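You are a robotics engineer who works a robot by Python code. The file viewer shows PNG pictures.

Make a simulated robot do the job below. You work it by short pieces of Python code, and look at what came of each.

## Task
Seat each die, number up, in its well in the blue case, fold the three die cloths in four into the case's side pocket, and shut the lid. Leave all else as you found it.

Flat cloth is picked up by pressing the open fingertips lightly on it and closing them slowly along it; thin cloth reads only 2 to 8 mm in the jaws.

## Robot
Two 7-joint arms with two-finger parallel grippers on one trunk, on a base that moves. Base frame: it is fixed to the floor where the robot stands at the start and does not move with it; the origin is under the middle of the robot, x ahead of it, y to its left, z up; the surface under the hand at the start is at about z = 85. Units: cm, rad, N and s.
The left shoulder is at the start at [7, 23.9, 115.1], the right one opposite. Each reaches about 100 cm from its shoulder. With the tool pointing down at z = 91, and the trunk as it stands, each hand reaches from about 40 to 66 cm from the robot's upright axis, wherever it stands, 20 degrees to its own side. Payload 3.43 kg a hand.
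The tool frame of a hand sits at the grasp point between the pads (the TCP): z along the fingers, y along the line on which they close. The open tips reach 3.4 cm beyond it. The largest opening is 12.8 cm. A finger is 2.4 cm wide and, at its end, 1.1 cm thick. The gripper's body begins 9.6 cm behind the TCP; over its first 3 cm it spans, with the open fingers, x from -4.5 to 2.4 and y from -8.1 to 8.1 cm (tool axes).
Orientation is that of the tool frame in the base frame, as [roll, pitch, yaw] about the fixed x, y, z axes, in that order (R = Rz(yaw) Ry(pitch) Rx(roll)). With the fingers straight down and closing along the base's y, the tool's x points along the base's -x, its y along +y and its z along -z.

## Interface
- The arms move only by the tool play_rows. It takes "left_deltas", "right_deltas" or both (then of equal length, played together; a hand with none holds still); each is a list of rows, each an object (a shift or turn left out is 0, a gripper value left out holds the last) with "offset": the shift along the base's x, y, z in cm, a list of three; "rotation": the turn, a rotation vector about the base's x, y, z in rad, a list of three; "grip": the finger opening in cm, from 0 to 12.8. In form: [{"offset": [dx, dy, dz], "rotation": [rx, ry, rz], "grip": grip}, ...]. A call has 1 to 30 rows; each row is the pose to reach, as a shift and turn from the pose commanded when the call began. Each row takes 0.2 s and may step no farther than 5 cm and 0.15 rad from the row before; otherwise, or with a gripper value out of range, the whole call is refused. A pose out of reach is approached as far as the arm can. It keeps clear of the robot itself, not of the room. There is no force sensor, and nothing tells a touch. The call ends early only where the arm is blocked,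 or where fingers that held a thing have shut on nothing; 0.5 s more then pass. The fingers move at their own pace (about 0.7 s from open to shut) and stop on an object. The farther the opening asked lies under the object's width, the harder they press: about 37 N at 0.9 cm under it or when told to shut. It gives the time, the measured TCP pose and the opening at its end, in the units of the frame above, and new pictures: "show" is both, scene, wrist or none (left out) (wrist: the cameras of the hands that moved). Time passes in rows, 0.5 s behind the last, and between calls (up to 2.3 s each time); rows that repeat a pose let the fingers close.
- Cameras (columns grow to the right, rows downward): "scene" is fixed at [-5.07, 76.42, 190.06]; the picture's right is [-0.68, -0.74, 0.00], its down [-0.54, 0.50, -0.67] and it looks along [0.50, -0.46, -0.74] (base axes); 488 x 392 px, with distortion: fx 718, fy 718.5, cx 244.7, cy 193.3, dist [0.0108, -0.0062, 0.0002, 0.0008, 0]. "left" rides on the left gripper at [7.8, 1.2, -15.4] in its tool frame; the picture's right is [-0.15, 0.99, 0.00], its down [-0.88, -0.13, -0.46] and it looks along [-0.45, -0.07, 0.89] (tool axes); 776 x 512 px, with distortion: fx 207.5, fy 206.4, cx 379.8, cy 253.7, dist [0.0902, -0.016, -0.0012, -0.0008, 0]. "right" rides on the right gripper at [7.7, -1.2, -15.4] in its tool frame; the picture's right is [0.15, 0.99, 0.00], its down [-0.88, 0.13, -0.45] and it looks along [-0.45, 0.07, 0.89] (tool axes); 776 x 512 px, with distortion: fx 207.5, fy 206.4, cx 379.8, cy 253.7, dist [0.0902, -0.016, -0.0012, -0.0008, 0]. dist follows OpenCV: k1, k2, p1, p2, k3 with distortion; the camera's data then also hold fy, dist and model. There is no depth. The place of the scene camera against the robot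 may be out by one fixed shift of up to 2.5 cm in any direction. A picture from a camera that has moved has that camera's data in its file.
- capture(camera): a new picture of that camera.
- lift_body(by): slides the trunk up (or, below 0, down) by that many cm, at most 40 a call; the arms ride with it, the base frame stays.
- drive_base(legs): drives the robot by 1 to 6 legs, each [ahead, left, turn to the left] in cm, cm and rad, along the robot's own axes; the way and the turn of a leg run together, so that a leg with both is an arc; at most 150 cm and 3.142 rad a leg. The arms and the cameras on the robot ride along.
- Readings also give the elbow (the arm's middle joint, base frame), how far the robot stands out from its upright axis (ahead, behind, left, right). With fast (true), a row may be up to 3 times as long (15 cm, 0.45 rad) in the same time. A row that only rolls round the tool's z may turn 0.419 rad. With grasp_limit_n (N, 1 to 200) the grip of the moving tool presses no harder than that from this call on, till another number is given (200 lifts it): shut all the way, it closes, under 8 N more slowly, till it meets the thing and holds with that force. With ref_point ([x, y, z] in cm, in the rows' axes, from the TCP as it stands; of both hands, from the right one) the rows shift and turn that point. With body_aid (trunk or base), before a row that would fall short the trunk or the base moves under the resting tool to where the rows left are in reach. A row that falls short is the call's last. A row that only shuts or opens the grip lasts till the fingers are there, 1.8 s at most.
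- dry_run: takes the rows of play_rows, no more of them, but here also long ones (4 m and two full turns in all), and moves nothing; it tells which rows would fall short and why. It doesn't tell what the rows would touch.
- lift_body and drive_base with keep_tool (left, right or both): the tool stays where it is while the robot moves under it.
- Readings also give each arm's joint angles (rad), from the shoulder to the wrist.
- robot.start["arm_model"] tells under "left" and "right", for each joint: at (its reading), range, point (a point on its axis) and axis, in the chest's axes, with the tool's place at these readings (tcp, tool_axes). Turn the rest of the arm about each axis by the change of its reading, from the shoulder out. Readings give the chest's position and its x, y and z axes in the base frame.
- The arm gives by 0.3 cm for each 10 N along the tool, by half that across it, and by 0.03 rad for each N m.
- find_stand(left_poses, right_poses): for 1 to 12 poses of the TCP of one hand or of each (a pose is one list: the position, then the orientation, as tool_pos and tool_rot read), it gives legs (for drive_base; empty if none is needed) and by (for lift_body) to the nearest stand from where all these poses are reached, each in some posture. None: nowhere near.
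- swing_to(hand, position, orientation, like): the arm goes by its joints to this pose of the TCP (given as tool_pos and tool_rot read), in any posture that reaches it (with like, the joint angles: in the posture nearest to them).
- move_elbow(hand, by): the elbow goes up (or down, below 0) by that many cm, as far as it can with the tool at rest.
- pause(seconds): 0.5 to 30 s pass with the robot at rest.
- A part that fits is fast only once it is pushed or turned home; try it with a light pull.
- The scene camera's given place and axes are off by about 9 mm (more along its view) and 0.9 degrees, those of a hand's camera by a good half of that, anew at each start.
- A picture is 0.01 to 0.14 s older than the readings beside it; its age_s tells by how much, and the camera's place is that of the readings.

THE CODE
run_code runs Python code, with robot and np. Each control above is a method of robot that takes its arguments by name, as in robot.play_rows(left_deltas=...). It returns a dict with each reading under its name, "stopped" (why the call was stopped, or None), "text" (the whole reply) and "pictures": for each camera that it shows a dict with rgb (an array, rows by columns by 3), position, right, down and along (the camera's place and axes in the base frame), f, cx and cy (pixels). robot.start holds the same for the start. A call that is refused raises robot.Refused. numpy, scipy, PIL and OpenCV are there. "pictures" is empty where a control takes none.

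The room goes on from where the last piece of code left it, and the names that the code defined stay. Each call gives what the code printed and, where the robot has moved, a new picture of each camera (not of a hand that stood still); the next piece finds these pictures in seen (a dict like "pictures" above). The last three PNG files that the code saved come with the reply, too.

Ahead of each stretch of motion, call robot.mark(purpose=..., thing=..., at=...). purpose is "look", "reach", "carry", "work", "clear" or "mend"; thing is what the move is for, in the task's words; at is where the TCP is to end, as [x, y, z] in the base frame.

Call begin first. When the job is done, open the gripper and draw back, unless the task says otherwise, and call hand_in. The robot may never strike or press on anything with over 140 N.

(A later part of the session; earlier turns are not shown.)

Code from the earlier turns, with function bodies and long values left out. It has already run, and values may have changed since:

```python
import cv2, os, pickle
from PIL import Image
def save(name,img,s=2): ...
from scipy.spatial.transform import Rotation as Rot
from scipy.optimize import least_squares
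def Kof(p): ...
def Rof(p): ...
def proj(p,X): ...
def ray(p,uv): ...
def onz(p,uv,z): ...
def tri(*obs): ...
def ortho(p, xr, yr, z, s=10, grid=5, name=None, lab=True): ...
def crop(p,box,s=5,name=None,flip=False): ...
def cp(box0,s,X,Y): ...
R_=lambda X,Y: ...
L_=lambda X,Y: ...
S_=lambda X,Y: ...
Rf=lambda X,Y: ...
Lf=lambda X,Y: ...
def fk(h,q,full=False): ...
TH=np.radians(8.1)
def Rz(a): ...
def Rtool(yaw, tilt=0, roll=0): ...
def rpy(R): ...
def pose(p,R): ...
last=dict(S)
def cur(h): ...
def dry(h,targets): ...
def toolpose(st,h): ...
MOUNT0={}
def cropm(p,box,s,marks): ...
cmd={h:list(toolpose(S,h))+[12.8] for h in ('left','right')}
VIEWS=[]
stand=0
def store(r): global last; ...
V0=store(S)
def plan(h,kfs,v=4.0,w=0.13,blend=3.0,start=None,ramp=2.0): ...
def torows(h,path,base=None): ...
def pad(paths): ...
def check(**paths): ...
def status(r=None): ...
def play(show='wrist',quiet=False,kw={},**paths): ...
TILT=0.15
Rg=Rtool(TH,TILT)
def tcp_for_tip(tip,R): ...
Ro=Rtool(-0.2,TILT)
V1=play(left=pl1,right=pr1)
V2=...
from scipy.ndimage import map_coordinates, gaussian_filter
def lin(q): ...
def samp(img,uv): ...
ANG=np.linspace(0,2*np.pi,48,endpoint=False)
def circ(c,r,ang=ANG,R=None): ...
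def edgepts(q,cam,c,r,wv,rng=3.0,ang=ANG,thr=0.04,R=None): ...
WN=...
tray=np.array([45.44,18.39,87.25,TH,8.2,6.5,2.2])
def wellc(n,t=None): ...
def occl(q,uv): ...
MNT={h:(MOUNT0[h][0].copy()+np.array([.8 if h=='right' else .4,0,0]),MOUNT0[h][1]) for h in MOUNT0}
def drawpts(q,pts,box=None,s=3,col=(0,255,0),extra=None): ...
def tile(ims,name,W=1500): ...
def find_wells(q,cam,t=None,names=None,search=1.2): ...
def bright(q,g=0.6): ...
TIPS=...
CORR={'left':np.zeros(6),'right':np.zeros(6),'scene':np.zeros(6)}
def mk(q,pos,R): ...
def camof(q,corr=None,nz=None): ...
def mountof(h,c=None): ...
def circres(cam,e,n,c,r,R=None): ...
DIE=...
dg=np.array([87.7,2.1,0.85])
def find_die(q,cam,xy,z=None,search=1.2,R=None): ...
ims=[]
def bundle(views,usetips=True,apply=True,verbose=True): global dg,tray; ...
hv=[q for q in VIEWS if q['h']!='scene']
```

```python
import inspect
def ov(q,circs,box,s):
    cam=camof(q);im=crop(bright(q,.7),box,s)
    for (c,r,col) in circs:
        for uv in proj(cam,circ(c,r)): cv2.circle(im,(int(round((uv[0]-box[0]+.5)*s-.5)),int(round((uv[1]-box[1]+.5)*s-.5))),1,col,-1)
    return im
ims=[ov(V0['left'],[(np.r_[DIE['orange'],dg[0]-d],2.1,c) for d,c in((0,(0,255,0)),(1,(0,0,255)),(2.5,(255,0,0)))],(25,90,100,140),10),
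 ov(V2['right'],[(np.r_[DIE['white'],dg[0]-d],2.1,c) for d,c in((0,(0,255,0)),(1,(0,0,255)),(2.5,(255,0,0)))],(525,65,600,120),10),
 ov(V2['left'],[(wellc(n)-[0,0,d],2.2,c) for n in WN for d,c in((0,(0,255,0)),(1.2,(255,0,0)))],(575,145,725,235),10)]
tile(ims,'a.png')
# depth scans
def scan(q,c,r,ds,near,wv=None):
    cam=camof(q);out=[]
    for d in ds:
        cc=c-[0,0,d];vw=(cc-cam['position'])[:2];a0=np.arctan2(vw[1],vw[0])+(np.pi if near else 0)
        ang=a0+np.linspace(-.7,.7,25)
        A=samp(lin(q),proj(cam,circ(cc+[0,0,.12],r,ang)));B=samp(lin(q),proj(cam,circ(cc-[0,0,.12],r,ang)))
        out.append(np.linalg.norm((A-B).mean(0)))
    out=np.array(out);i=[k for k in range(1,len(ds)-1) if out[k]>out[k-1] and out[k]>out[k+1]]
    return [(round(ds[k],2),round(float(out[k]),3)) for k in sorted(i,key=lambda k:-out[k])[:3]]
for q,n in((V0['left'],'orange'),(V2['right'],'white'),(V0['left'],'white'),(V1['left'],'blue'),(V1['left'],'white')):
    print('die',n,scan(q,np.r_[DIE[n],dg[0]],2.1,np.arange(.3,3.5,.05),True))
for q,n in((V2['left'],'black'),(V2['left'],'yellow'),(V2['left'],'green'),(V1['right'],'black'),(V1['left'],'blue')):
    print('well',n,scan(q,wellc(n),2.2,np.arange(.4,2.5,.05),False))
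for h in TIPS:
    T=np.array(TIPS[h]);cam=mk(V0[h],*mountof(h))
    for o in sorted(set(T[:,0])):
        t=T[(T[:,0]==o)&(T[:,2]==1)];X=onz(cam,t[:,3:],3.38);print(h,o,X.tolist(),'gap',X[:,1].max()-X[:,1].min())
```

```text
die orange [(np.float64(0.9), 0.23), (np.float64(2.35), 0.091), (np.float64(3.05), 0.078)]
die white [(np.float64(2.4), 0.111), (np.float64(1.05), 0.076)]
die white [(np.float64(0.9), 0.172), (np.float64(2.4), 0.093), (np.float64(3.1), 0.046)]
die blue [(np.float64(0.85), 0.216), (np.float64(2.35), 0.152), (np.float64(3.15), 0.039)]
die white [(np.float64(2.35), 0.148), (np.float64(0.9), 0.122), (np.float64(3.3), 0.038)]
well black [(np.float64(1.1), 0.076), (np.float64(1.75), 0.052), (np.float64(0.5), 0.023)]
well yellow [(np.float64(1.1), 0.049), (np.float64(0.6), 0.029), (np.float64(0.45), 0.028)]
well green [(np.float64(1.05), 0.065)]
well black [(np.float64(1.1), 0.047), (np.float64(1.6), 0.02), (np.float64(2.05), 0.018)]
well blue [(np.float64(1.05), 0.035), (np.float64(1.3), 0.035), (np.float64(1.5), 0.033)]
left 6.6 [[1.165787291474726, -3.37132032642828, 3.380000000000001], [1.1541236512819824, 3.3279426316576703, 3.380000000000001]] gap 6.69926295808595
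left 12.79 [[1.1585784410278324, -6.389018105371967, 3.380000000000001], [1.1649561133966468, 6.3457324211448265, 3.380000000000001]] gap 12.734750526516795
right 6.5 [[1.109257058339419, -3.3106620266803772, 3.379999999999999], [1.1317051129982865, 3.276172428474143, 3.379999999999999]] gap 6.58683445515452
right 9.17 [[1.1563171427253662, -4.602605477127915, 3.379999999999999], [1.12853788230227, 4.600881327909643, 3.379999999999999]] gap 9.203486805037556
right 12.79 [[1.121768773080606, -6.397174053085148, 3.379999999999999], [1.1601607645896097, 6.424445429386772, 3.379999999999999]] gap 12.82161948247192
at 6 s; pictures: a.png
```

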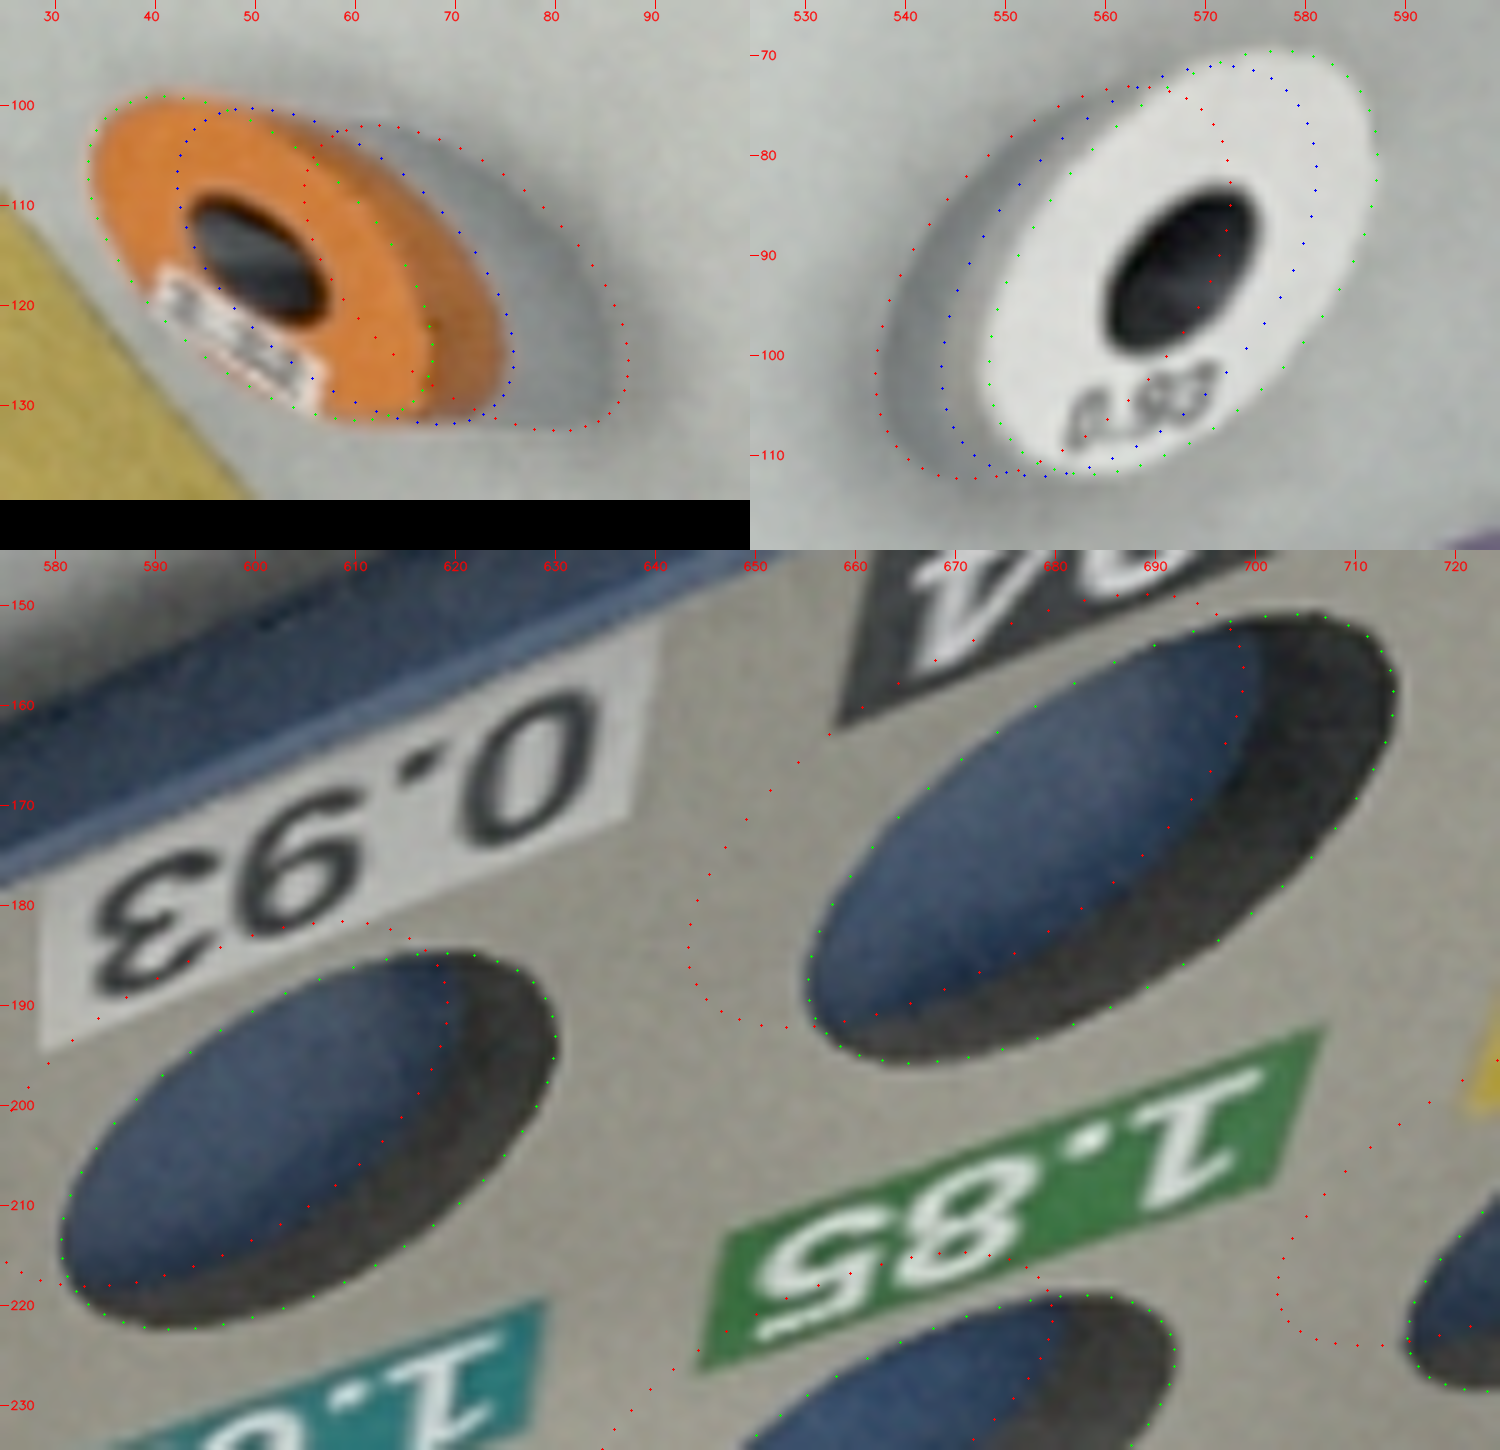

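```python
# small offset between read opening and visible gap, seen in both hands
for h in TIPS: TIPS[h]=[(o+0.12,)+tuple(t) for o,*t in TIPS[h]]
bundle(hv)
def die_xy(q,xy,z=None,search=1.2,show=None):
    cam=camof(q);z=dg[0] if z is None else z
    d=find_die(q,cam,xy,z,search)
    def f(x):
        c=np.r_[x[:2],z if len(x)==2 else x[2]]
        return np.r_[circres(cam,*d['hole'],c,dg[2]),circres(cam,*d['rim'],c,dg[1])]
    s=least_squares(f,d['c'][:2],loss='cauchy',f_scale=.3)
    s3=least_squares(f,np.r_[s.x,z],loss='cauchy',f_scale=.3)
    print(' die',s.x,'med res %.2f'%np.median(np.abs(s.fun)),'n',len(d['hole'][0]),len(d['rim'][0]),'free z',s3.x)
    d['xy']=s.x;d['img']=drawpts(q,[d['hole'][0],d['rim'][0]],s=6,extra=[proj(cam,circ(np.r_[s.x,z],dg[1]))])
    return d
d=die_xy(V2['left'],DIE['orange'])
DEPTH=0.95
def hold(h,n=1,g=None,start=None):
    p,R,g0=start if start is not None else cmd[h]
    return [(p.copy(),R.copy(),g0 if g is None else g)]*n
pg=tcp_for_tip(np.r_[d['xy'],dg[0]-DEPTH],Ro)
pl=plan('left',[dict(p=pg+[0,0,2.5],g=6.0,v=3),dict(p=pg,v=1.5)])
pl+=hold('left',1,start=pl[-1])+hold('left',3,g=3.4,start=pl[-1])
robot.mark(purpose='reach',thing='orange die 2.32',at=list(map(float,pg)))
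V3=play(left=pl)
d2=die_xy(V3['left'],d['xy']);tile([d['img'],d2['img'],crop(bright(V3['left']),(330,190,430,300),8)],'a.png')
```

```text
1 right rms 0.22 med 0.13 [0.01 0.01 0.01] [ 0.3 -0.6  0.2]
2 left rms 0.23 med 0.09 [0.02 0.   0.  ] [-0.1 -0.   0. ]
3 right rms 0.22 med 0.11 [ 0.02  0.01 -0.  ] [-0.4 -0.1 -0.2]
4 left rms 0.22 med 0.08 [ 0.   -0.02 -0.01] [-0.1 -0.  -0.1]
5 right rms 0.24 med 0.14 [-0.02  0.02  0.02] [0.5 0.1 0.3]
6 left rms 0.29 med 0.10 [-0.03 -0.02 -0.01] [-0.1  0.4  0. ]
left tips [[0.1, 0.1], [-0.1, -0.5], [0.5, 0.1], [0.6, 0.1], [-0.3, 0.4], [-0.0, 0.0]]
right tips [[0.1, -0.2], [0.3, 0.1], [-0.5, 0.0], [0.2, 0.7], [0.4, -0.3], [-0.3, -0.6], [-0.0, -0.2], [-0.4, 0.1], [0.1, 0.1], [-0.1, 0.1], [-0.0, -0.2], [-0.2, -0.2]]
left [-0.02 -0.04  0.53] [-14.8  -3.1   4.5] sd [0.04 0.09 0.09] [1.2 1.1 1.2]
right [ 0.22 -0.96  0.02] [3.1 3.1 1.3] sd [0.03 0.1  0.08] [1.6 1.2 1.1]
tray [45.01, 18.454, 86.637, 0.144, 8.196, 6.506, 2.207] [0.11 0.05 0.09 0.   0.01 0.01 0.  ]
die [87.34  2.1   0.84] [0.09 0.01 0.01] {'blue': array([ 54.27, -43.98]), 'orange': array([ 34.46, -18.99]), 'white': array([ 54.17, -27.75])} tips [-0.1   1.16  3.38]
 die [ 34.46 -18.97] med res 0.18 n 12 23 free z [ 34.32 -18.94  87.64]
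left [ 33.85 -18.91  89.84] err [-0.12 -0.04  0.09] [ 2.  2. -0.] open 4.22 q [ 1.98 -0.31 -1.88  1.99 -1.51  1.09 -1.09] elb [43.9, 7.9, 130.2]
right [ 38.87 -50.09 110.08] err [-0.13 -0.09  0.08] [4. 1. 1.] open 6.5 q [ 2.23  1.47 -1.7   2.15 -1.31  2.01 -1.23] elb [13.3, -66.2, 119.6]
t 8.1 base [0.3, -0.07, 0.001] chest [0.32, -0.32, 115.1] stopped None
 die [ 34.49 -19.04] med res 0.26 n 22 21 free z [ 34.41 -19.02  87.45]
at 8 s; pictures: scene, left, a.png
```

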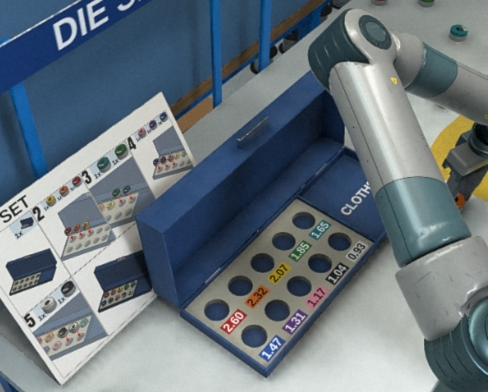

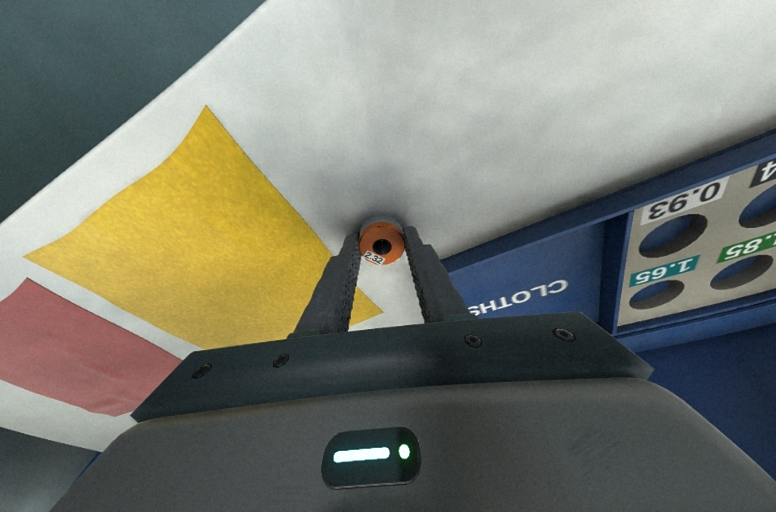

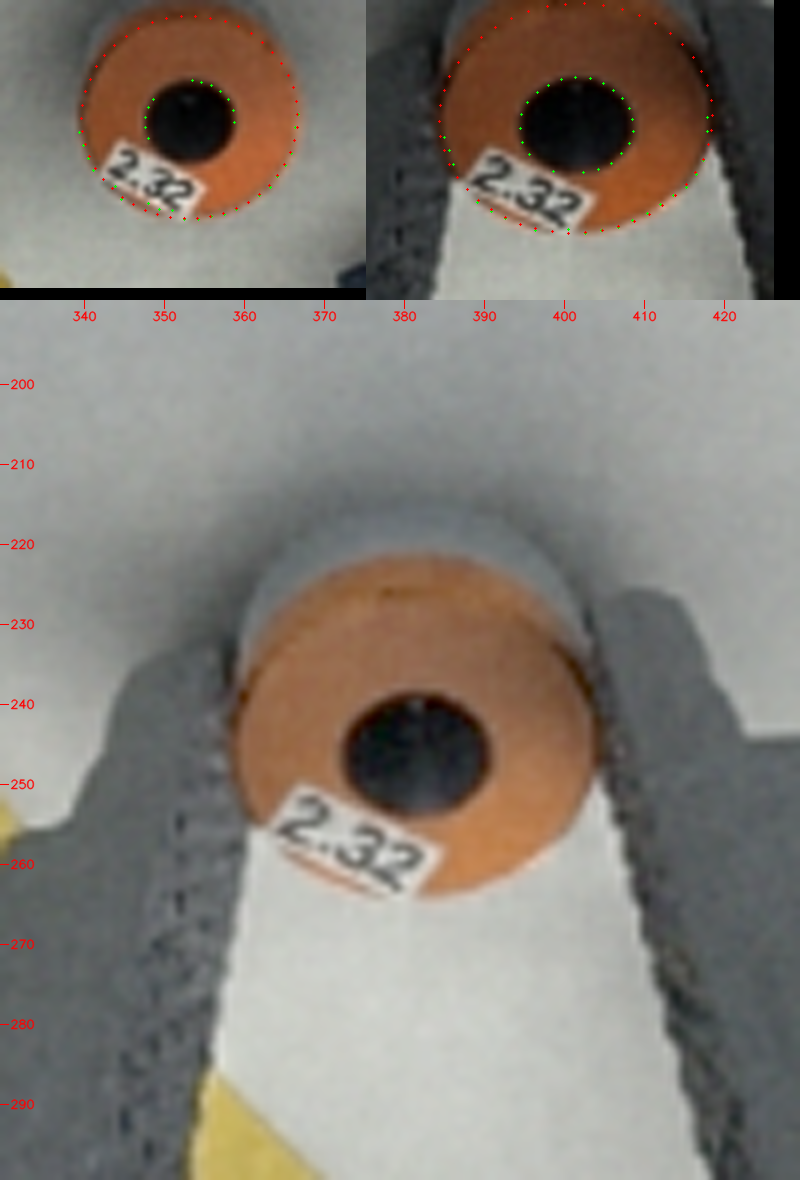

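```python
def die_xy(q,xy,z=None,search=1.2):
    cam=camof(q);z=dg[0] if z is None else z
    d=find_die(q,cam,xy,z,search)
    def f(x):
        c=np.r_[x[:2],z if len(x)==3 else x[3]]
        return np.r_[circres(cam,*d['hole'],c,x[2]) if len(d['hole'][0]) else [],circres(cam,*d['rim'],c,dg[1]) if len(d['rim'][0]) else [],(x[2]-.83)/.05]
    s=least_squares(f,np.r_[d['c'][:2],.83],loss='cauchy',f_scale=.3)
    s3=least_squares(f,np.r_[s.x,z],loss='cauchy',f_scale=.3)
    print(' die',s.x,'z %.2f'%z,'med res %.2f'%np.median(np.abs(s.fun)),'n',len(d['hole'][0]),len(d['rim'][0]),'free z',s3.x)
    d['xy']=s.x[:2];d['c']=np.r_[s.x[:2],z];d['img']=drawpts(q,[d['hole'][0],d['rim'][0]],s=6,extra=[proj(cam,circ(d['c'],dg[1]))])
    return d
HELD={}
def set_held(h,q,c):
    cam=camof(q);HELD[h]=dict(cam=Rof(cam)@(c-cam['position']),tool=cmd[h][1].T@(c-cmd[h][0]))
    print(' held in tool',HELD[h]['tool'])
d2=die_xy(V3['left'],d['xy']);set_held('left',V3['left'],d2['c'])
def above(h,name,R,gap=0.9,t=None):
    c=wellc(name,t)+[0,0,gap+2.4]
    return c-R@HELD[h]['tool']
def tray_off(q,names=None,t=None,search=0.6,mask=None,yaw=False):
    cam=camof(q);t=(tray if t is None else t)
    W=find_wells(q,cam,t,names,search)
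    if mask is not None:
        W={n:(e[~mask(e)],nn[~mask(e)]) for n,(e,nn) in W.items()};W={n:v for n,v in W.items() if len(v[0])>=8}
    if not W: print(' no wells');return t.copy(),W
    def mkT(x):
        tt=t.copy();tt[:2]+=x[:2]
        if len(x)>2: tt[3]+=x[2]
        if len(x)>3: tt[2]+=x[3]
        return tt
    f=lambda x:np.concatenate([circres(cam,e,nn,wellc(n,mkT(x)),t[6]) for n,(e,nn) in W.items()])
    s=least_squares(f,np.zeros(3 if yaw else 2),loss='cauchy',f_scale=.3)
    s4=least_squares(f,np.r_[s.x,np.zeros(4-len(s.x))],loss='cauchy',f_scale=.3)
    print(' tray shift',np.round(s.x,3).tolist(),'med %.2f'%np.median(np.abs(s.fun)),{n:len(v[0]) for n,v in W.items()},'free',np.round(s4.x,3).tolist())
    return mkT(s.x),W
def diemask(cam,cs,m=0.25):
    im=np.zeros((512,776),np.uint8)
    for c in cs:
        u=proj(cam,np.r_[circ(c,2.1+m),circ(c-[0,0,2.4 if c[2]>88.3 else 1.3],2.1+m)])
        if (u>-999).all(): cv2.fillConvexPoly(im,cv2.convexHull(np.round(u).astype(np.int32)),1)
    def f(e):
        u=np.clip(np.round(e).astype(int),0,[775,511]);return im[u[:,1],u[:,0]]>0
    return f
SEATED=[]
def align(h,q,name):
    cam=camof(q);c0=cam['position']+Rof(cam).T@HELD[h]['cam']
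    d=die_xy(q,c0[:2],c0[2],0.4);print(' expected',c0)
    mask=diemask(cam,[d['c']]+[wellc(n)+[0,0,1.3] for n in SEATED])
    t,W=tray_off(q,[n for n in WN if n not in SEATED],mask=mask)
    w=wellc(name,t);e=w-d['c'];print(' well',w,'die->well',e)
    u=proj(cam,w).astype(int)
    im=drawpts(q,[v[0] for v in W.values()]+[d['hole'][0],d['rim'][0]],box=(max(0,u[0]-130),max(0,u[1]-110),u[0]+130,u[1]+70),s=5,extra=[proj(cam,circ(w,2.2)),proj(cam,circ(d['c']-[0,0,2.4],2.1))])
    Image.fromarray(im).save('a.png')
    return e
pa=above('left','orange',Rg)
p0=cmd['left'][0]
pl=plan('left',[dict(p=p0+[0,0,6],v=2.5),dict(p=pa+[-1,-1,3.5],R=Rg),dict(p=pa,v=1.5)])
if check(left=pl):
    robot.mark(purpose='carry',thing='orange die 2.32',at=list(map(float,pa-[0,0,2])))
    V4=play(left=pl);e=align('left',V4['left'],'orange')
```

```text
die [ 34.51 -19.05   0.87] z 87.34 med res 0.13 n 22 21 free z [ 34.76 -19.12   0.9   86.96]
 held in tool [-0.2  -0.06  2.47]
dry 18 rows: every row is in reach
left [47.46 25.48 92.47] err [-0.1   0.02  0.12] [-0. -2. -4.] open 4.22 q [ 2.05  0.89 -2.15  2.35 -1.66  1.22 -1.59] elb [33.7, 55.4, 127.1]
right [ 38.88 -50.02 110.1 ] err [-0.12 -0.02  0.1 ] [2. 0. 1.] open 6.5 q [ 2.23  1.47 -1.7   2.15 -1.31  2.01 -1.24] elb [13.2, -66.2, 119.5]
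t 12.1 base [0.3, -0.07, 0.001] chest [0.34, -0.06, 115.17] stopped None
 die [48.08 25.58  0.87] z 89.97 med res 0.22 n 19 22 free z [48.36 25.59  0.91 89.57]
 expected [48.07 25.58 89.97]
 tray shift [0.04, 0.062] med 0.25 {'red': 38, 'orange': 13, 'yellow': 34, 'green': 48, 'teal': 48, 'blue': 48, 'purple': 48, 'pink': 48, 'black': 48, 'white': 48} free [0.017, 0.087, 0.0, 0.066]
 well [48.17 25.54 86.64] die->well [ 0.1  -0.04 -3.33]
at 12 s; pictures: scene, left, a.png
```

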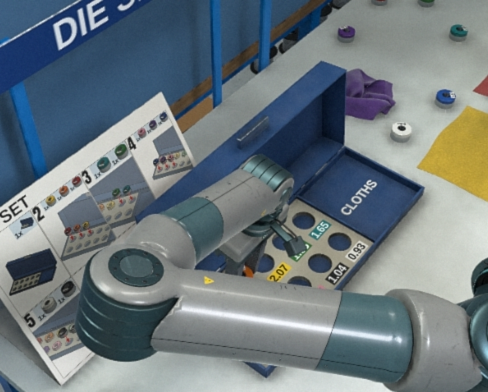

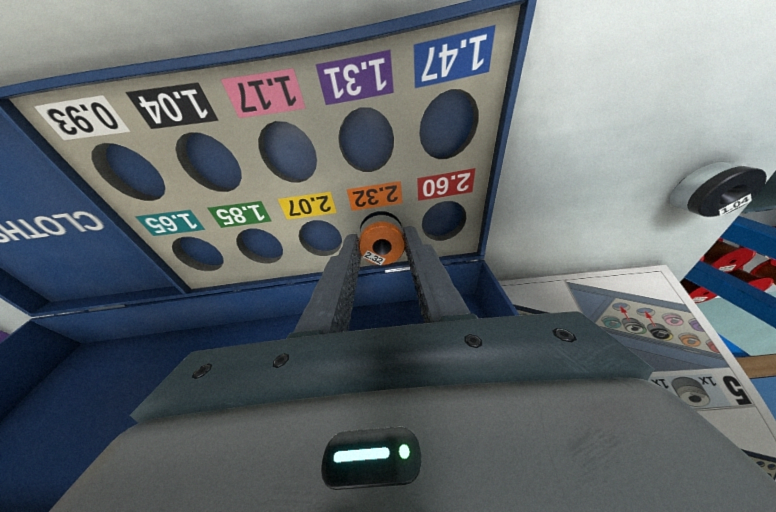

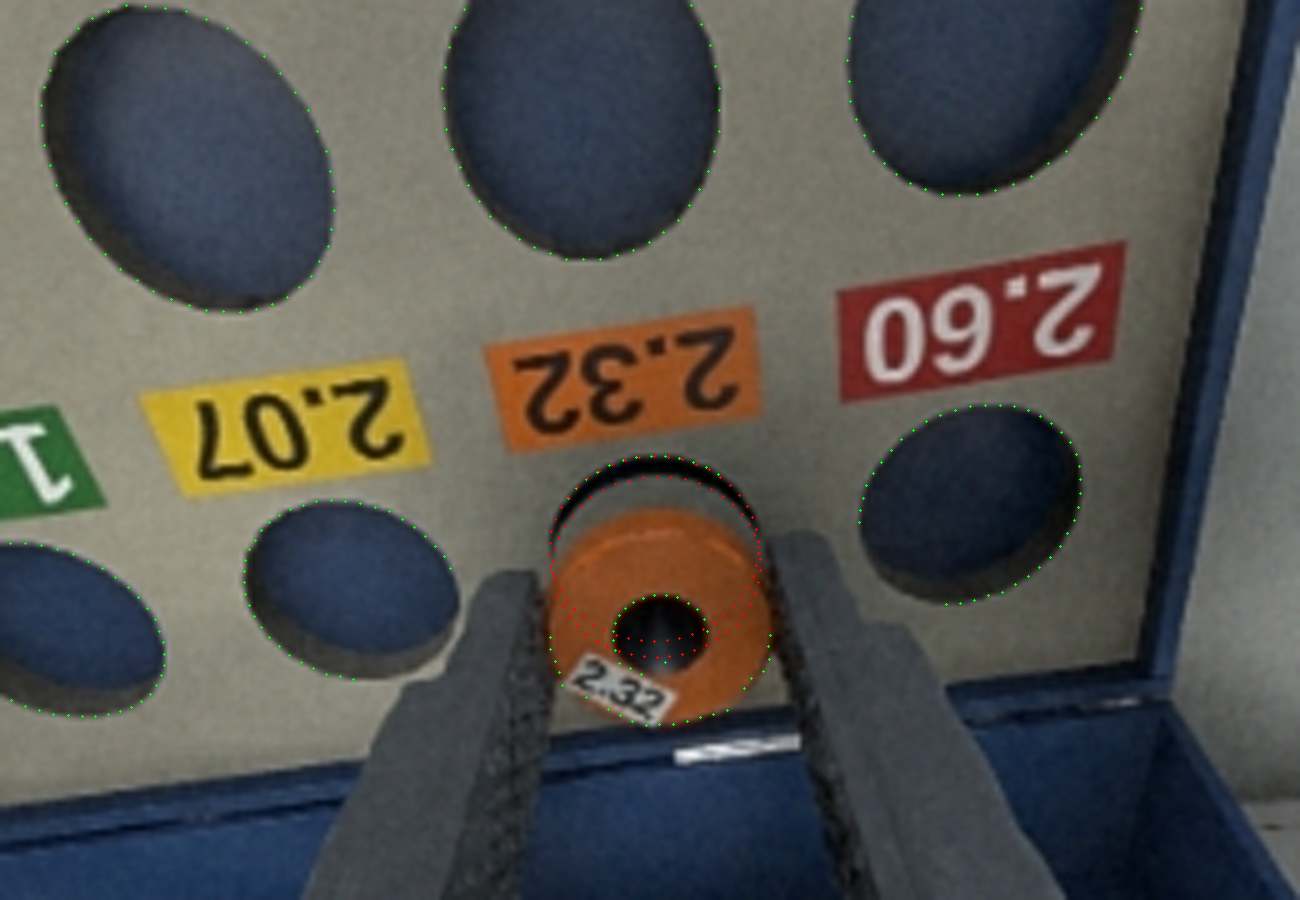

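```python
q=V3['left'];q['wells']=find_wells(q,camof(q),search=.4);q['dies']={}
q=V4['left'];cam=camof(q);_,W=tray_off(q,mask=diemask(cam,[cam['position']+Rof(cam).T@HELD['left']['cam']]));q['wells']=W;q['dies']={}
hv+=[V3['left'],V4['left']]
bundle(hv)
d2=die_xy(V3['left'],d2['xy'],search=.3);set_held('left',V3['left'],d2['c'])
e=align('left',V4['left'],'orange')
def lower(h,e,extra=0.05):
    p=cmd[h][0]+[e[0],e[1],0]
    pl=plan(h,[dict(p=p+[0,0,-0.3],v=.6),dict(p=p+[0,0,e[2]+1.3-extra],v=0.6)],ramp=1,blend=0.1)
    return pl
assert np.linalg.norm(e[:2])<0.3
V5=play(left=lower('left',e))
e2=align('left',V5['left'],'orange')
```

```text
tray shift [0.04, 0.062] med 0.25 {'red': 38, 'orange': 13, 'yellow': 34, 'green': 48, 'teal': 48, 'blue': 48, 'purple': 48, 'pink': 48, 'black': 48, 'white': 48} free [0.017, 0.087, 0.0, 0.066]
1 right rms 0.24 med 0.16 [0.01 0.02 0.01] [ 0.5 -0.7  0.2]
2 left rms 0.23 med 0.08 [0.02 0.02 0.02] [-0.1 -0.   0. ]
3 right rms 0.24 med 0.13 [ 0.03  0.01 -0.  ] [-0.3 -0.2 -0.1]
4 left rms 0.22 med 0.08 [ 0.01 -0.01  0.  ] [-0.  -0.2 -0.1]
5 right rms 0.24 med 0.13 [-0.02  0.01  0.01] [0.4 0.3 0.2]
6 left rms 0.28 med 0.08 [-0.02 -0.01 -0.  ] [-0.   0.3 -0. ]
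7 left rms 0.11 med 0.06 [-0.01 -0.01 -0.01] [-0.1  0.2  0.1]
8 left rms 0.17 med 0.12 [-0.01 -0.05 -0.03] [-0.2  0.2 -0.1]
left tips [[0.1, 0.1], [-0.1, -0.5], [0.5, 0.1], [0.6, 0.1], [-0.3, 0.4], [0.0, 0.1]]
right tips [[0.1, -0.2], [0.3, 0.1], [-0.5, 0.0], [0.2, 0.7], [0.4, -0.3], [-0.3, -0.6], [-0.0, -0.2], [-0.4, 0.1], [0.1, 0.1], [-0.1, 0.1], [-0.0, -0.2], [-0.2, -0.2]]
left [-0.04 -0.1   0.49] [-14.6  -3.5   4.5] sd [0.03 0.08 0.08] [0.9 0.8 1. ]
right [ 0.22 -1.02 -0.  ] [3.3 2.8 1.3] sd [0.03 0.09 0.07] [1.6 1.1 1. ]
tray [44.955, 18.479, 86.663, 0.144, 8.193, 6.503, 2.214] [0.09 0.04 0.08 0.   0.01 0.01 0.  ]
die [87.35  2.1   0.84] [0.09 0.01 0.01] {'blue': array([ 54.22, -43.94]), 'orange': array([ 34.41, -18.96]), 'white': array([ 54.12, -27.72])} tips [-0.04  1.16  3.38]
 die [ 34.41 -19.03   0.87] z 87.35 med res 0.13 n 20 21 free z [ 34.66 -19.11   0.89  86.97]
 held in tool [ 19.82 -42.2    2.06]
 die [47.98 25.52  0.87] z 89.96 med res 0.22 n 19 22 free z [48.28 25.53  0.91 89.54]
 expected [47.97 25.52 89.96]
 tray shift [0.001, 0.001] med 0.11 {'red': 38, 'orange': 14, 'yellow': 33, 'green': 48, 'teal': 48, 'blue': 48, 'purple': 48, 'pink': 48, 'black': 48, 'white': 48} free [0.0, 0.001, -0.0, 0.001]
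 well [48.08 25.5  86.66] die->well [ 0.1  -0.02 -3.3 ]
left [47.52 25.4  90.54] err [-0.14 -0.05  0.24] [-0. -2. -4.] open 4.22 q [ 2.    0.88 -2.16  2.34 -1.71  1.2  -1.57] elb [34.4, 55.2, 125.9]
right [ 38.87 -50.04 110.11] err [-0.13 -0.04  0.11] [2. 0. 1.] open 6.5 q [ 2.23  1.47 -1.7   2.15 -1.31  2.01 -1.24] elb [13.2, -66.2, 119.5]
t 13.3 base [0.3, -0.07, 0.001] chest [0.33, -0.07, 115.18] stopped None
 die [47.86 25.46  0.82] z 88.07 med res 0.38 n 11 17 free z [48.34 25.49  0.89 87.6 ]
 expected [48.04 25.48 88.07]
 tray shift [0.028, 0.035] med 0.15 {'red': 35, 'yellow': 31, 'green': 48, 'teal': 48, 'blue': 48, 'purple': 48, 'pink': 48, 'black': 48, 'white': 48} free [0.02, 0.048, -0.0, 0.028]
 well [48.1  25.54 86.66] die->well [ 0.25  0.08 -1.4 ]
at 13 s; pictures: scene, left, a.png
```

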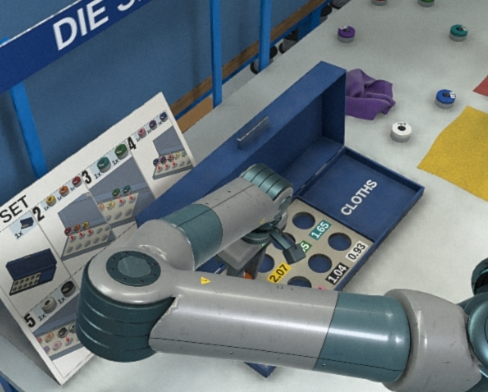

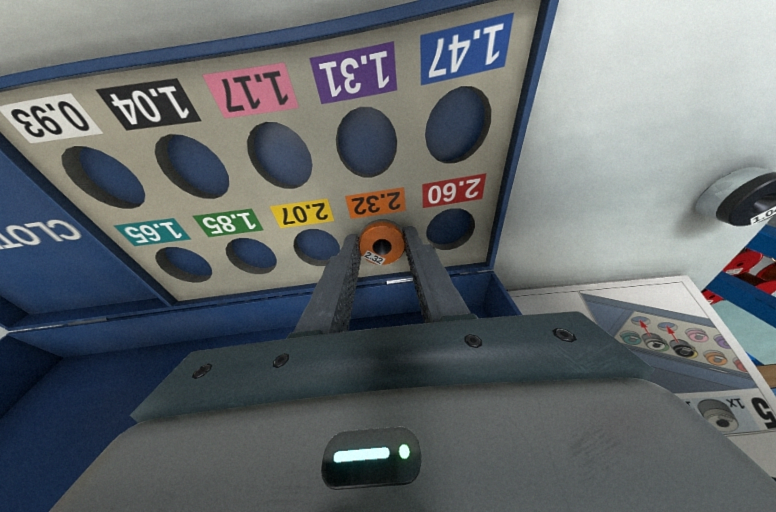

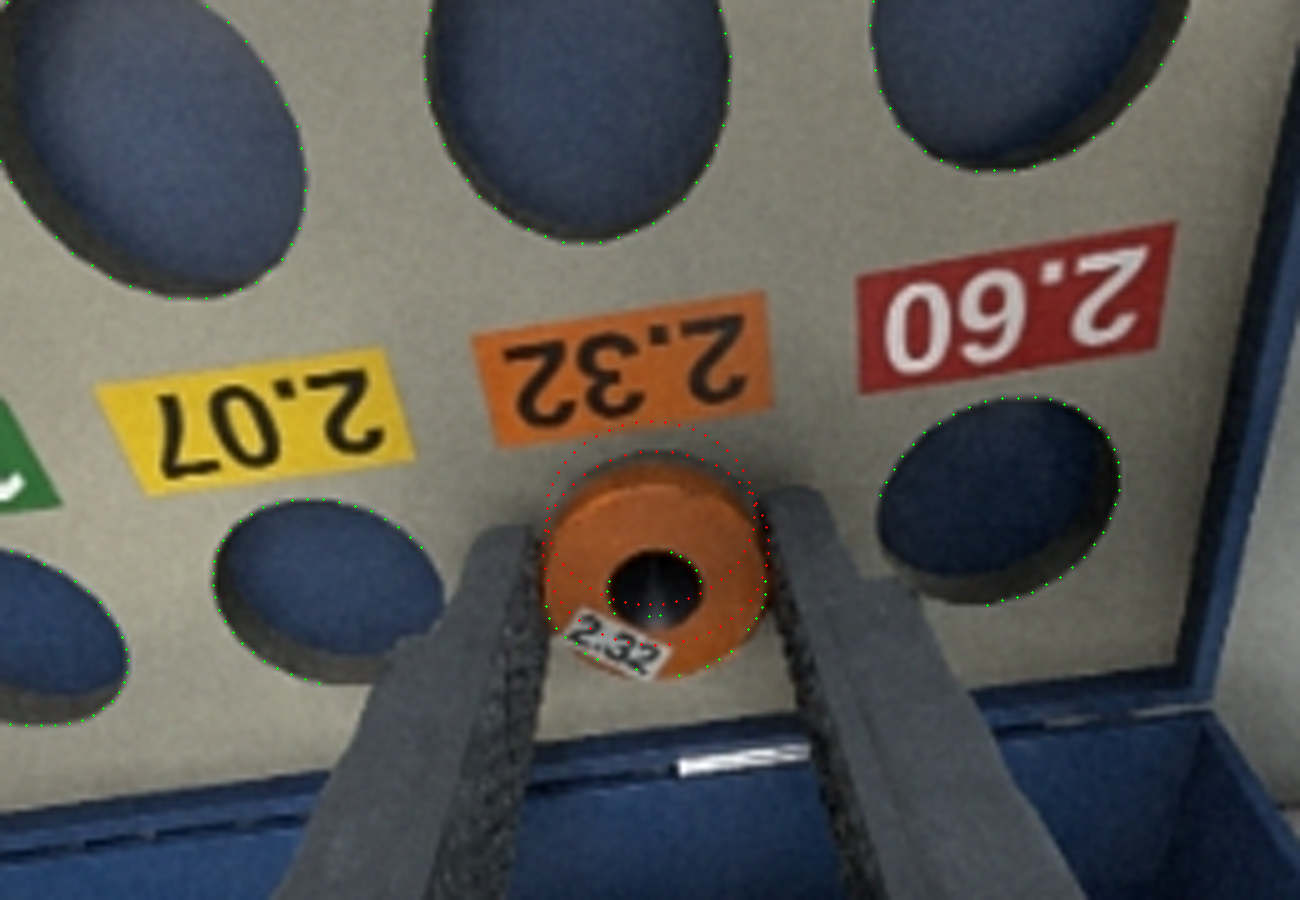

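```python
cam=camof(V2['left']);print([onz(cam,(305,10),z) for z in (0,20,40,60,80)])
for t in (0,0.15,0.35):
    R=Rtool(0,t)
    tg=[((50,-35,100),R)]+[(tcp_for_tip((x,-30,86.4),R),R) for x in range(60,92,2)]
    print(t,dry('right',tg)['text'])
```

```text
[array([ -5.56, -29.62,   0.  ]), array([ -0.03, -27.16,  20.  ]), array([  5.51, -24.71,  40.  ]), array([ 11.05, -22.26,  60.  ]), array([ 16.58, -19.8 ,  80.  ])]
0 right hand would fall short: row 14, 15, 16, 17 (row 14: joint 7 at its end (1 is at the shoulder); short by 0.6 cm and 0.0 rad; no clear posture reaches the last pose from here; it does with the base 20.0 cm ahead and 0.0 to the left; it does with the tool turned by [0.0, -0.524, 0.0] rad about the base axes; with body_aid the robot looks for a place from which the rows are in reach)
0.15 right hand would fall short: row 16, 17 (row 16: joint 7 at its end (1 is at the shoulder); short by 0.6 cm and 0.0 rad; no clear posture reaches the last pose from here; it does with the base 10.0 cm ahead and 0.0 to the left; it does with the tool turned by [0.0, -0.524, 0.0] rad about the base axes; with body_aid the robot looks for a place from which the rows are in reach)
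0.35 every row is in reach
at 13 s; pictures: scene
```

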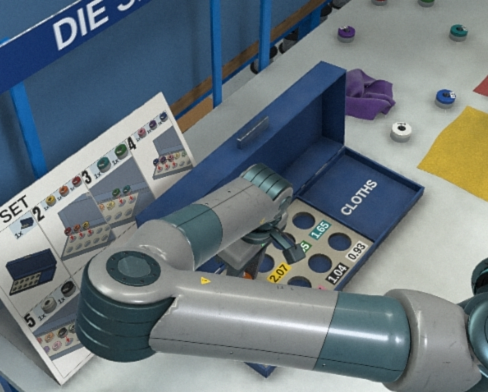

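```python
def find_die(q,cam,xy,z=None,search=1.2,R=None):
    z=dg[0] if z is None else z
    g=gaussian_filter(lin(q).max(2),0.7)[...,None];c=np.r_[xy,z];best=(-9,0,0)
    u=proj(cam,c)
    if not(10<u[0]<q['rgb'].shape[1]-10 and 8<u[1]<q['rgb'].shape[0]-8): return None
    A=circ(c,dg[2]*.75,ANG[::3],R);B=circ(c,dg[2]*1.25,ANG[::3],R)
    for dx in np.arange(-search,search+.01,.1):
        for dy in np.arange(-search,search+.01,.1):
            d=np.array([dx,dy,0]);b=samp(g,proj(cam,B+d));a=samp(g,proj(cam,A+d));sc=np.mean((b-a)/(b+a+.05))
            if sc>best[0]: best=(sc,dx,dy)
    c=c+[best[1],best[2],0]
    for it in range(2):
        e,n,a,b=edgepts(q,cam,c,.85,(.33,.33,.33),2.0,ANG[::2],0.008,R)
        if len(e)>6:
            s=least_squares(lambda x:np.r_[circres(cam,e,n,np.r_[x[:2],z],x[2],R),(x[2]-.85)/.05],np.r_[c[:2],.85],loss='cauchy',f_scale=.3);c=np.r_[s.x[:2],z]
    e2,n2,a2,b2=edgepts(q,cam,c,dg[1],None,1.75,ANG,0.025,R)
    dirs=circ([0,0,0],1,a2,R);vw=c-cam['position'];vw/=np.linalg.norm(vw)
    k=(dirs@vw>-0.03)
    return dict(hole=(e,n),rim=(e2[k],n2[k]),c=c)
def release(h,g=5.4,up=5):
    pl=hold(h,2,g=g)
    return pl,pl[-1]
robot.mark(purpose='clear',thing='orange die 2.32',at=[43,27,101])
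pl=hold('left',2,g=5.4);p=cmd['left'][0]
pl+=plan('left',[dict(p=p+[0,0,4],v=2),dict(p=(43,27,101),g=6.5)],start=pl[-1])
V6=play(left=pl)
def seatcheck(q,names,t=None):
    ims=[]
    for n in names:
        w=wellc(n,t);u=proj(camof(q),w+[0,0,1.3])
        if not(15<u[0]<760 and 15<u[1]<497) or occl(q,u[None])[0]: print(n,'hidden');continue
        d=die_xy(q,w[:2],w[2]+1.3,0.5);print(n,'off',d['xy']-w[:2]);ims.append(d['img'])
    return ims
SEATED.append('orange')
tile(seatcheck(V6['left'],['orange'])+[crop(seen['scene'],(170,240,320,370),6)],'a.png')
```

```text
left [ 42.84  26.94 101.13] err [-0.16 -0.06  0.13] [ 1. -4. -5.] open 6.36 q [ 2.27  0.98 -2.07  2.44 -1.42  1.35 -1.64] elb [28.1, 58.0, 130.6]
right [ 38.89 -50.05 110.1 ] err [-0.11 -0.05  0.1 ] [2. 0. 1.] open 6.5 q [ 2.23  1.47 -1.7   2.14 -1.31  2.01 -1.24] elb [13.2, -66.2, 119.5]
t 15.8 base [0.3, -0.07, 0.001] chest [0.29, -0.08, 115.09] stopped None
 die [48.08 25.46  0.85] z 87.96 med res 0.13 n 24 23 free z [48.21 25.45  0.86 87.74]
orange off [ 0.   -0.04]
at 16 s; pictures: scene, left, a.png
```

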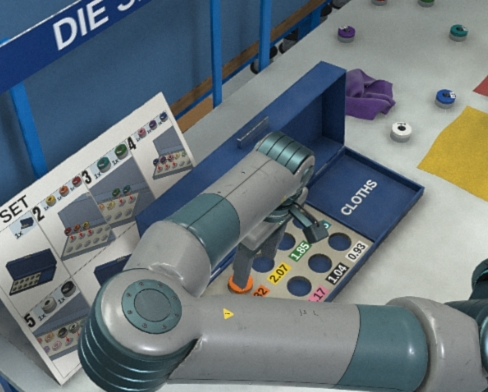

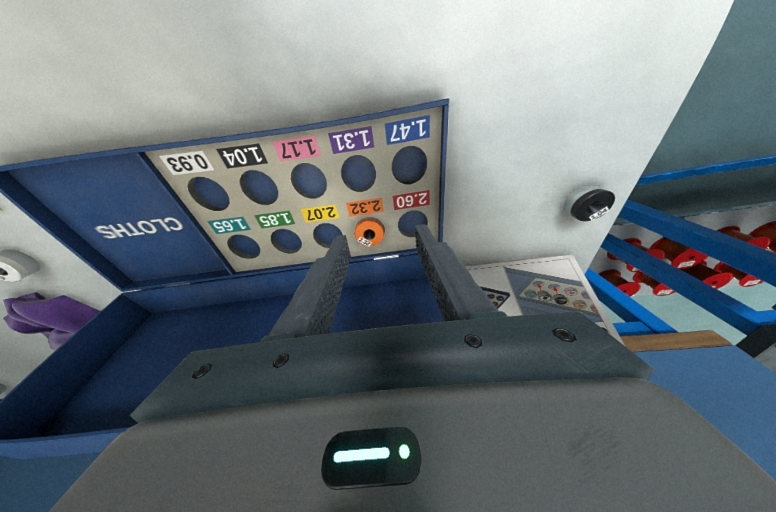

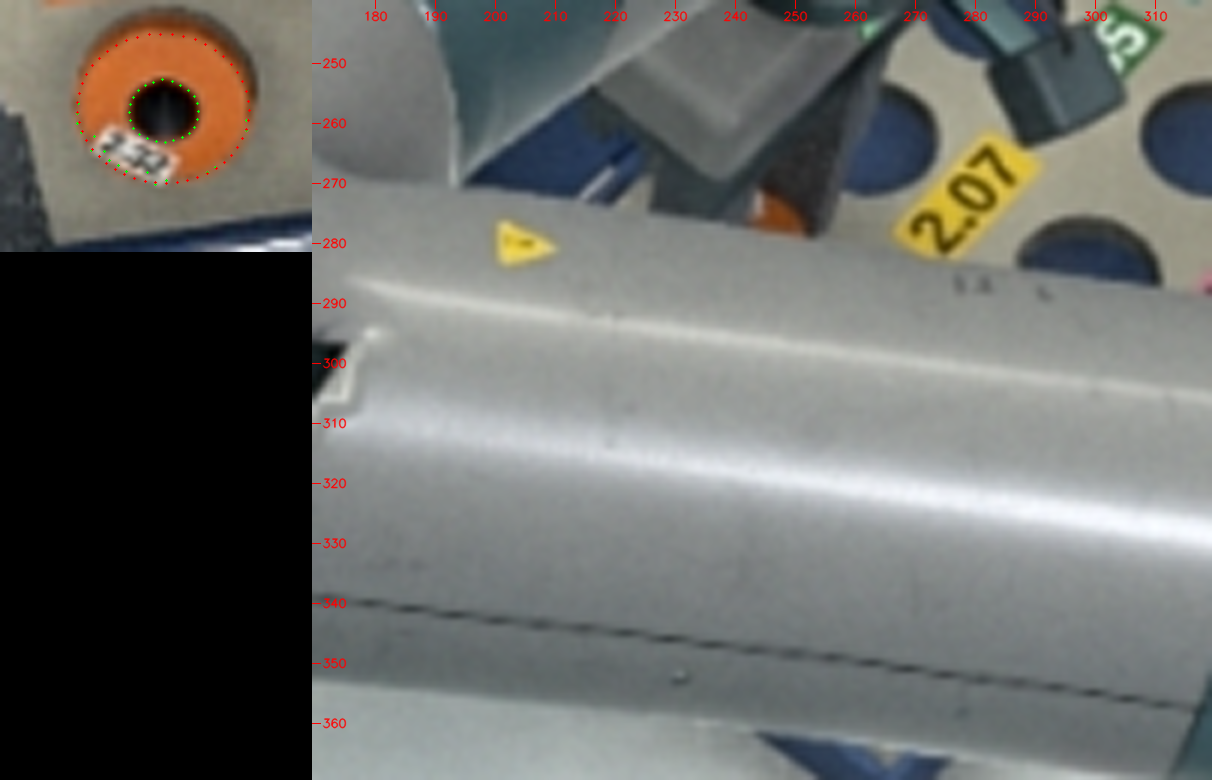

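```python
c0=camof(V0['right']);c2=camof(V2['right'])
for n,uv in dict(red=Rf(1237,392)[1],yellow=Rf(1331,400)[1],green=Rf(1348,454)[1],teal=Rf(1337,564)[1]).items():
    DIE[n]=onz(c0,uv,dg[0])[:2]
DIE['purple']=onz(c2,(586,281),dg[0])[:2];print(onz(c2,(526,335),dg[0]))
DIE['black']=die_xy(V6['left'],DIE['black'])['xy']
print(DIE)
def virt(B,p,R):
    """pose as seen from the present stand if the robot stood at B"""
    b=np.array(last['robot x, y, heading']);M=Rz(b[2]-B[2])
    return M@(np.array(p)-[B[0],B[1],0])+[b[0],b[1],0],M@R
def pickpose(n,yaw,up=0): 
    R=Rtool(yaw,TILT);return tcp_for_tip(np.r_[DIE[n],dg[0]-DEPTH+up],R),R
def wellpose(n,yaw=TH,up=0):
    R=Rtool(yaw,TILT);return tcp_for_tip(wellc(n)+[0,0,1.3-DEPTH+up],R),R
def vdry(B,**T):
    paths={}
    for h,tg in T.items():
        paths[h]=[virt(B,p,R)+(6.,) for p,R in tg]
    return check(**paths)
for B in [(8,-19,0.52),(10,-19,0.52),(9,-21,0.6)]:
    Lw=((20,42,103),Rtool(0.8,TILT))
    print(B)
    vdry(B,left=[Lw],right=[((70,-50,105),Rtool(-.3,TILT)),pickpose('yellow',-.3,6),pickpose('yellow',-.3),pickpose('yellow',-.3,6),((52,-15,100),Rtool(0,TILT)),wellpose('yellow',up=6),wellpose('yellow')])
    vdry(B,left=[Lw],right=[((70,-50,105),Rtool(-.3,TILT)),pickpose('red',-.3,6),pickpose('red',-.3),pickpose('red',-.3,6),((52,-15,100),Rtool(0,TILT)),wellpose('red',0.3,up=6),wellpose('red',0.3)])
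```

```text
[ 91.03 -64.85  87.35]
 die [45.95 55.13  0.87] z 87.35 med res 0.66 n 17 17 free z [45.93 55.09  0.86 87.38]
{'orange': array([ 34.41, -18.96]), 'white': array([ 54.12, -27.72]), 'blue': array([ 54.22, -43.94]), 'black': array([45.95, 55.13]), 'red': array([ 91.  , -65.37]), 'yellow': array([ 90.85, -75.55]), 'green': array([ 82.29, -74.19]), 'teal': array([ 67.3 , -67.53]), 'purple': array([ 86.36, -46.14])}
(8, -19, 0.52)
dry 7 rows: every row is in reach
dry 7 rows: every row is in reach
(10, -19, 0.52)
dry 7 rows: right hand would fall short: row 5 (row 5: joint 4 at its end (1 is at the shoulder); short by 15.4 cm and 0.052 rad; another posture of the arm reaches the last pose; with body_aid the robot looks for a place from which the rows are in reach)
dry 7 rows: right hand would fall short: row 5 (row 5: joint 4 at its end (1 is at the shoulder); short by 9.8 cm and 0.035 rad; another posture of the arm reaches the last pose; with body_aid the robot looks for a place from which the rows are in reach)
(9, -21, 0.6)
dry 7 rows: right hand would fall short: row 1, 2, 5 (row 1: joint 6 at its end (1 is at the shoulder); short by 6.9 cm and 0.192 rad; another posture of the arm reaches the last pose; with body_aid the robot looks for a place from which the rows are in reach)
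dry 7 rows: right hand would fall short: row 1, 2, 5 (row 1: joint 6 at its end (1 is at the shoulder); short by 6.9 cm and 0.192 rad; another posture of the arm reaches the last pose; with body_aid the robot looks for a place from which the rows are in reach)
at 16 s; pictures: scene
```

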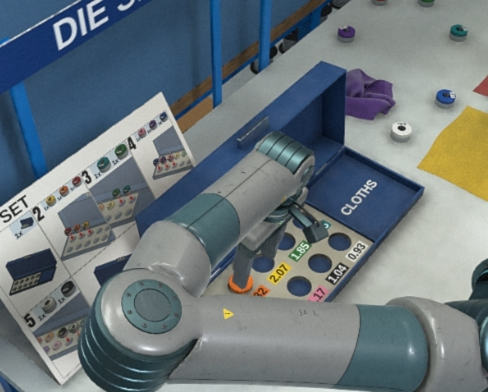

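```python
def tostand(B,h):
    b=np.array(last['robot x, y, heading']);M=Rz(B[2]-b[2]);p,R,g=cmd[h]
    return (M@(p-[b[0],b[1],0])+[B[0],B[1],0],M@R,g)
def vplan(B,**K):
    paths={h:[virt(B,p,R)+(g,) for p,R,g in plan(h,k,start=tostand(B,h))] for h,k in K.items()}
    return check(**paths)
def kf(pr,**k): return dict(p=pr[0],R=pr[1],**k)
for B in [(8,-20,0.5),(7,-20,0.5),(9,-20,0.45)]:
    Lw=[dict(p=(22,43,103),R=Rtool(0.7,TILT))]
    print(B,tostand(B,'left')[0],tostand(B,'right')[0])
    for n,wy in (('yellow',TH),('red',0.3),('teal',TH)):
        vplan(B,left=Lw,right=[kf(pickpose(n,-.4,7)),kf(pickpose(n,-.4)),kf(pickpose(n,-.4,7)),dict(p=(55,-20,106),R=Rtool(0,TILT),b=8),kf(wellpose(n,wy,up=7)),kf(wellpose(n,wy))])
```

```text
(8, -20, 0.5) [ 32.54  24.2  101.  ] [ 65.87 -45.32 110.  ]
dry 43 rows: every row is in reach
dry 43 rows: every row is in reach
dry 32 rows: every row is in reach
(7, -20, 0.5) [ 31.54  24.2  101.  ] [ 64.87 -45.32 110.  ]
dry 43 rows: every row is in reach
dry 43 rows: every row is in reach
dry 32 rows: every row is in reach
(9, -20, 0.45) [ 35.72  22.92 101.  ] [ 65.54 -48.18 110.  ]
dry 43 rows: every row is in reach
dry 42 rows: right hand would fall short: row 29, 30 (row 29: joint 2 at its end (1 is at the shoulder); short by 6.1 cm and 0.0 rad; no clear posture reaches the last pose from here; it does with the base 0.0 cm ahead and 10.0 to the left; it does with the tool turned by [0.209, 0.157, 0.035] rad about the base axes; with body_aid the robot looks for a place from which the rows are in reach)
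dry 32 rows: every row is in reach
at 16 s; pictures: scene
```

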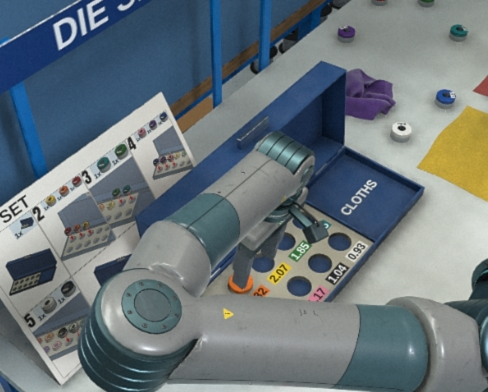

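```python
def leg_to(B):
    b=np.array(last['robot x, y, heading']);th=B[2]-b[2]
    d=(Rz(-b[2])@np.array([B[0]-b[0],B[1]-b[1],0]))[:2]
    Vm=np.eye(2) if abs(th)<1e-6 else np.array([[np.sin(th),-(1-np.cos(th))],[1-np.cos(th),np.sin(th)]])/th
    a=np.linalg.solve(Vm,d);return [float(a[0]),float(a[1]),float(th)]
def drive(B,**kw):
    global stand
    b0=np.array(last['robot x, y, heading'])
    r=robot.drive_base(legs=[leg_to(B)],**kw);stand+=1
    b1=np.array(r['robot x, y, heading']);M=Rz(b1[2]-b0[2])
    for h in cmd:
        if kw.get('keep_tool') in (h,'both'): continue
        cmd[h][0]=M@(cmd[h][0]-[b0[0],b0[1],0])+[b1[0],b1[1],0];cmd[h][1]=M@cmd[h][1]
    out=store(r);status();return out
B=(7.5,-19.3,0.53)
ok=all([vplan(B,left=Lw,right=[kf(pickpose(n,-.4,7)),kf(pickpose(n,-.4)),kf(pickpose(n,-.4,7)),dict(p=(55,-19,106),R=Rtool(0,TILT),b=8),kf(wellpose(n,wy,up=7)),kf(wellpose(n,wy))]) for n,wy in (('yellow',TH),('red',0.3))])
if ok:
    robot.mark(purpose='reach',thing='yellow die 2.07',at=list(map(float,pickpose('yellow',-.4)[0])))
    drive(B)
```

```text
dry 44 rows: every row is in reach
dry 43 rows: every row is in reach
left [ 30.5   26.05 101.11] err [ 0.39 -0.39  0.11] [ 1.  1. -6.] open 6.36 q [ 2.26  0.98 -2.07  2.44 -1.41  1.35 -1.64] elb [2.1, 45.4, 130.7]
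right [ 66.   -42.4  110.07] err [ 0.34 -0.41  0.07] [3. 3. 0.] open 6.5 q [ 2.23  1.47 -1.7   2.14 -1.31  2.01 -1.24] elb [52.0, -69.3, 119.41]
t 18.1 base [7.0, -18.53, 0.532] chest [7.45, -18.79, 115.09] stopped None
at 18 s; pictures: scene, right, left
```

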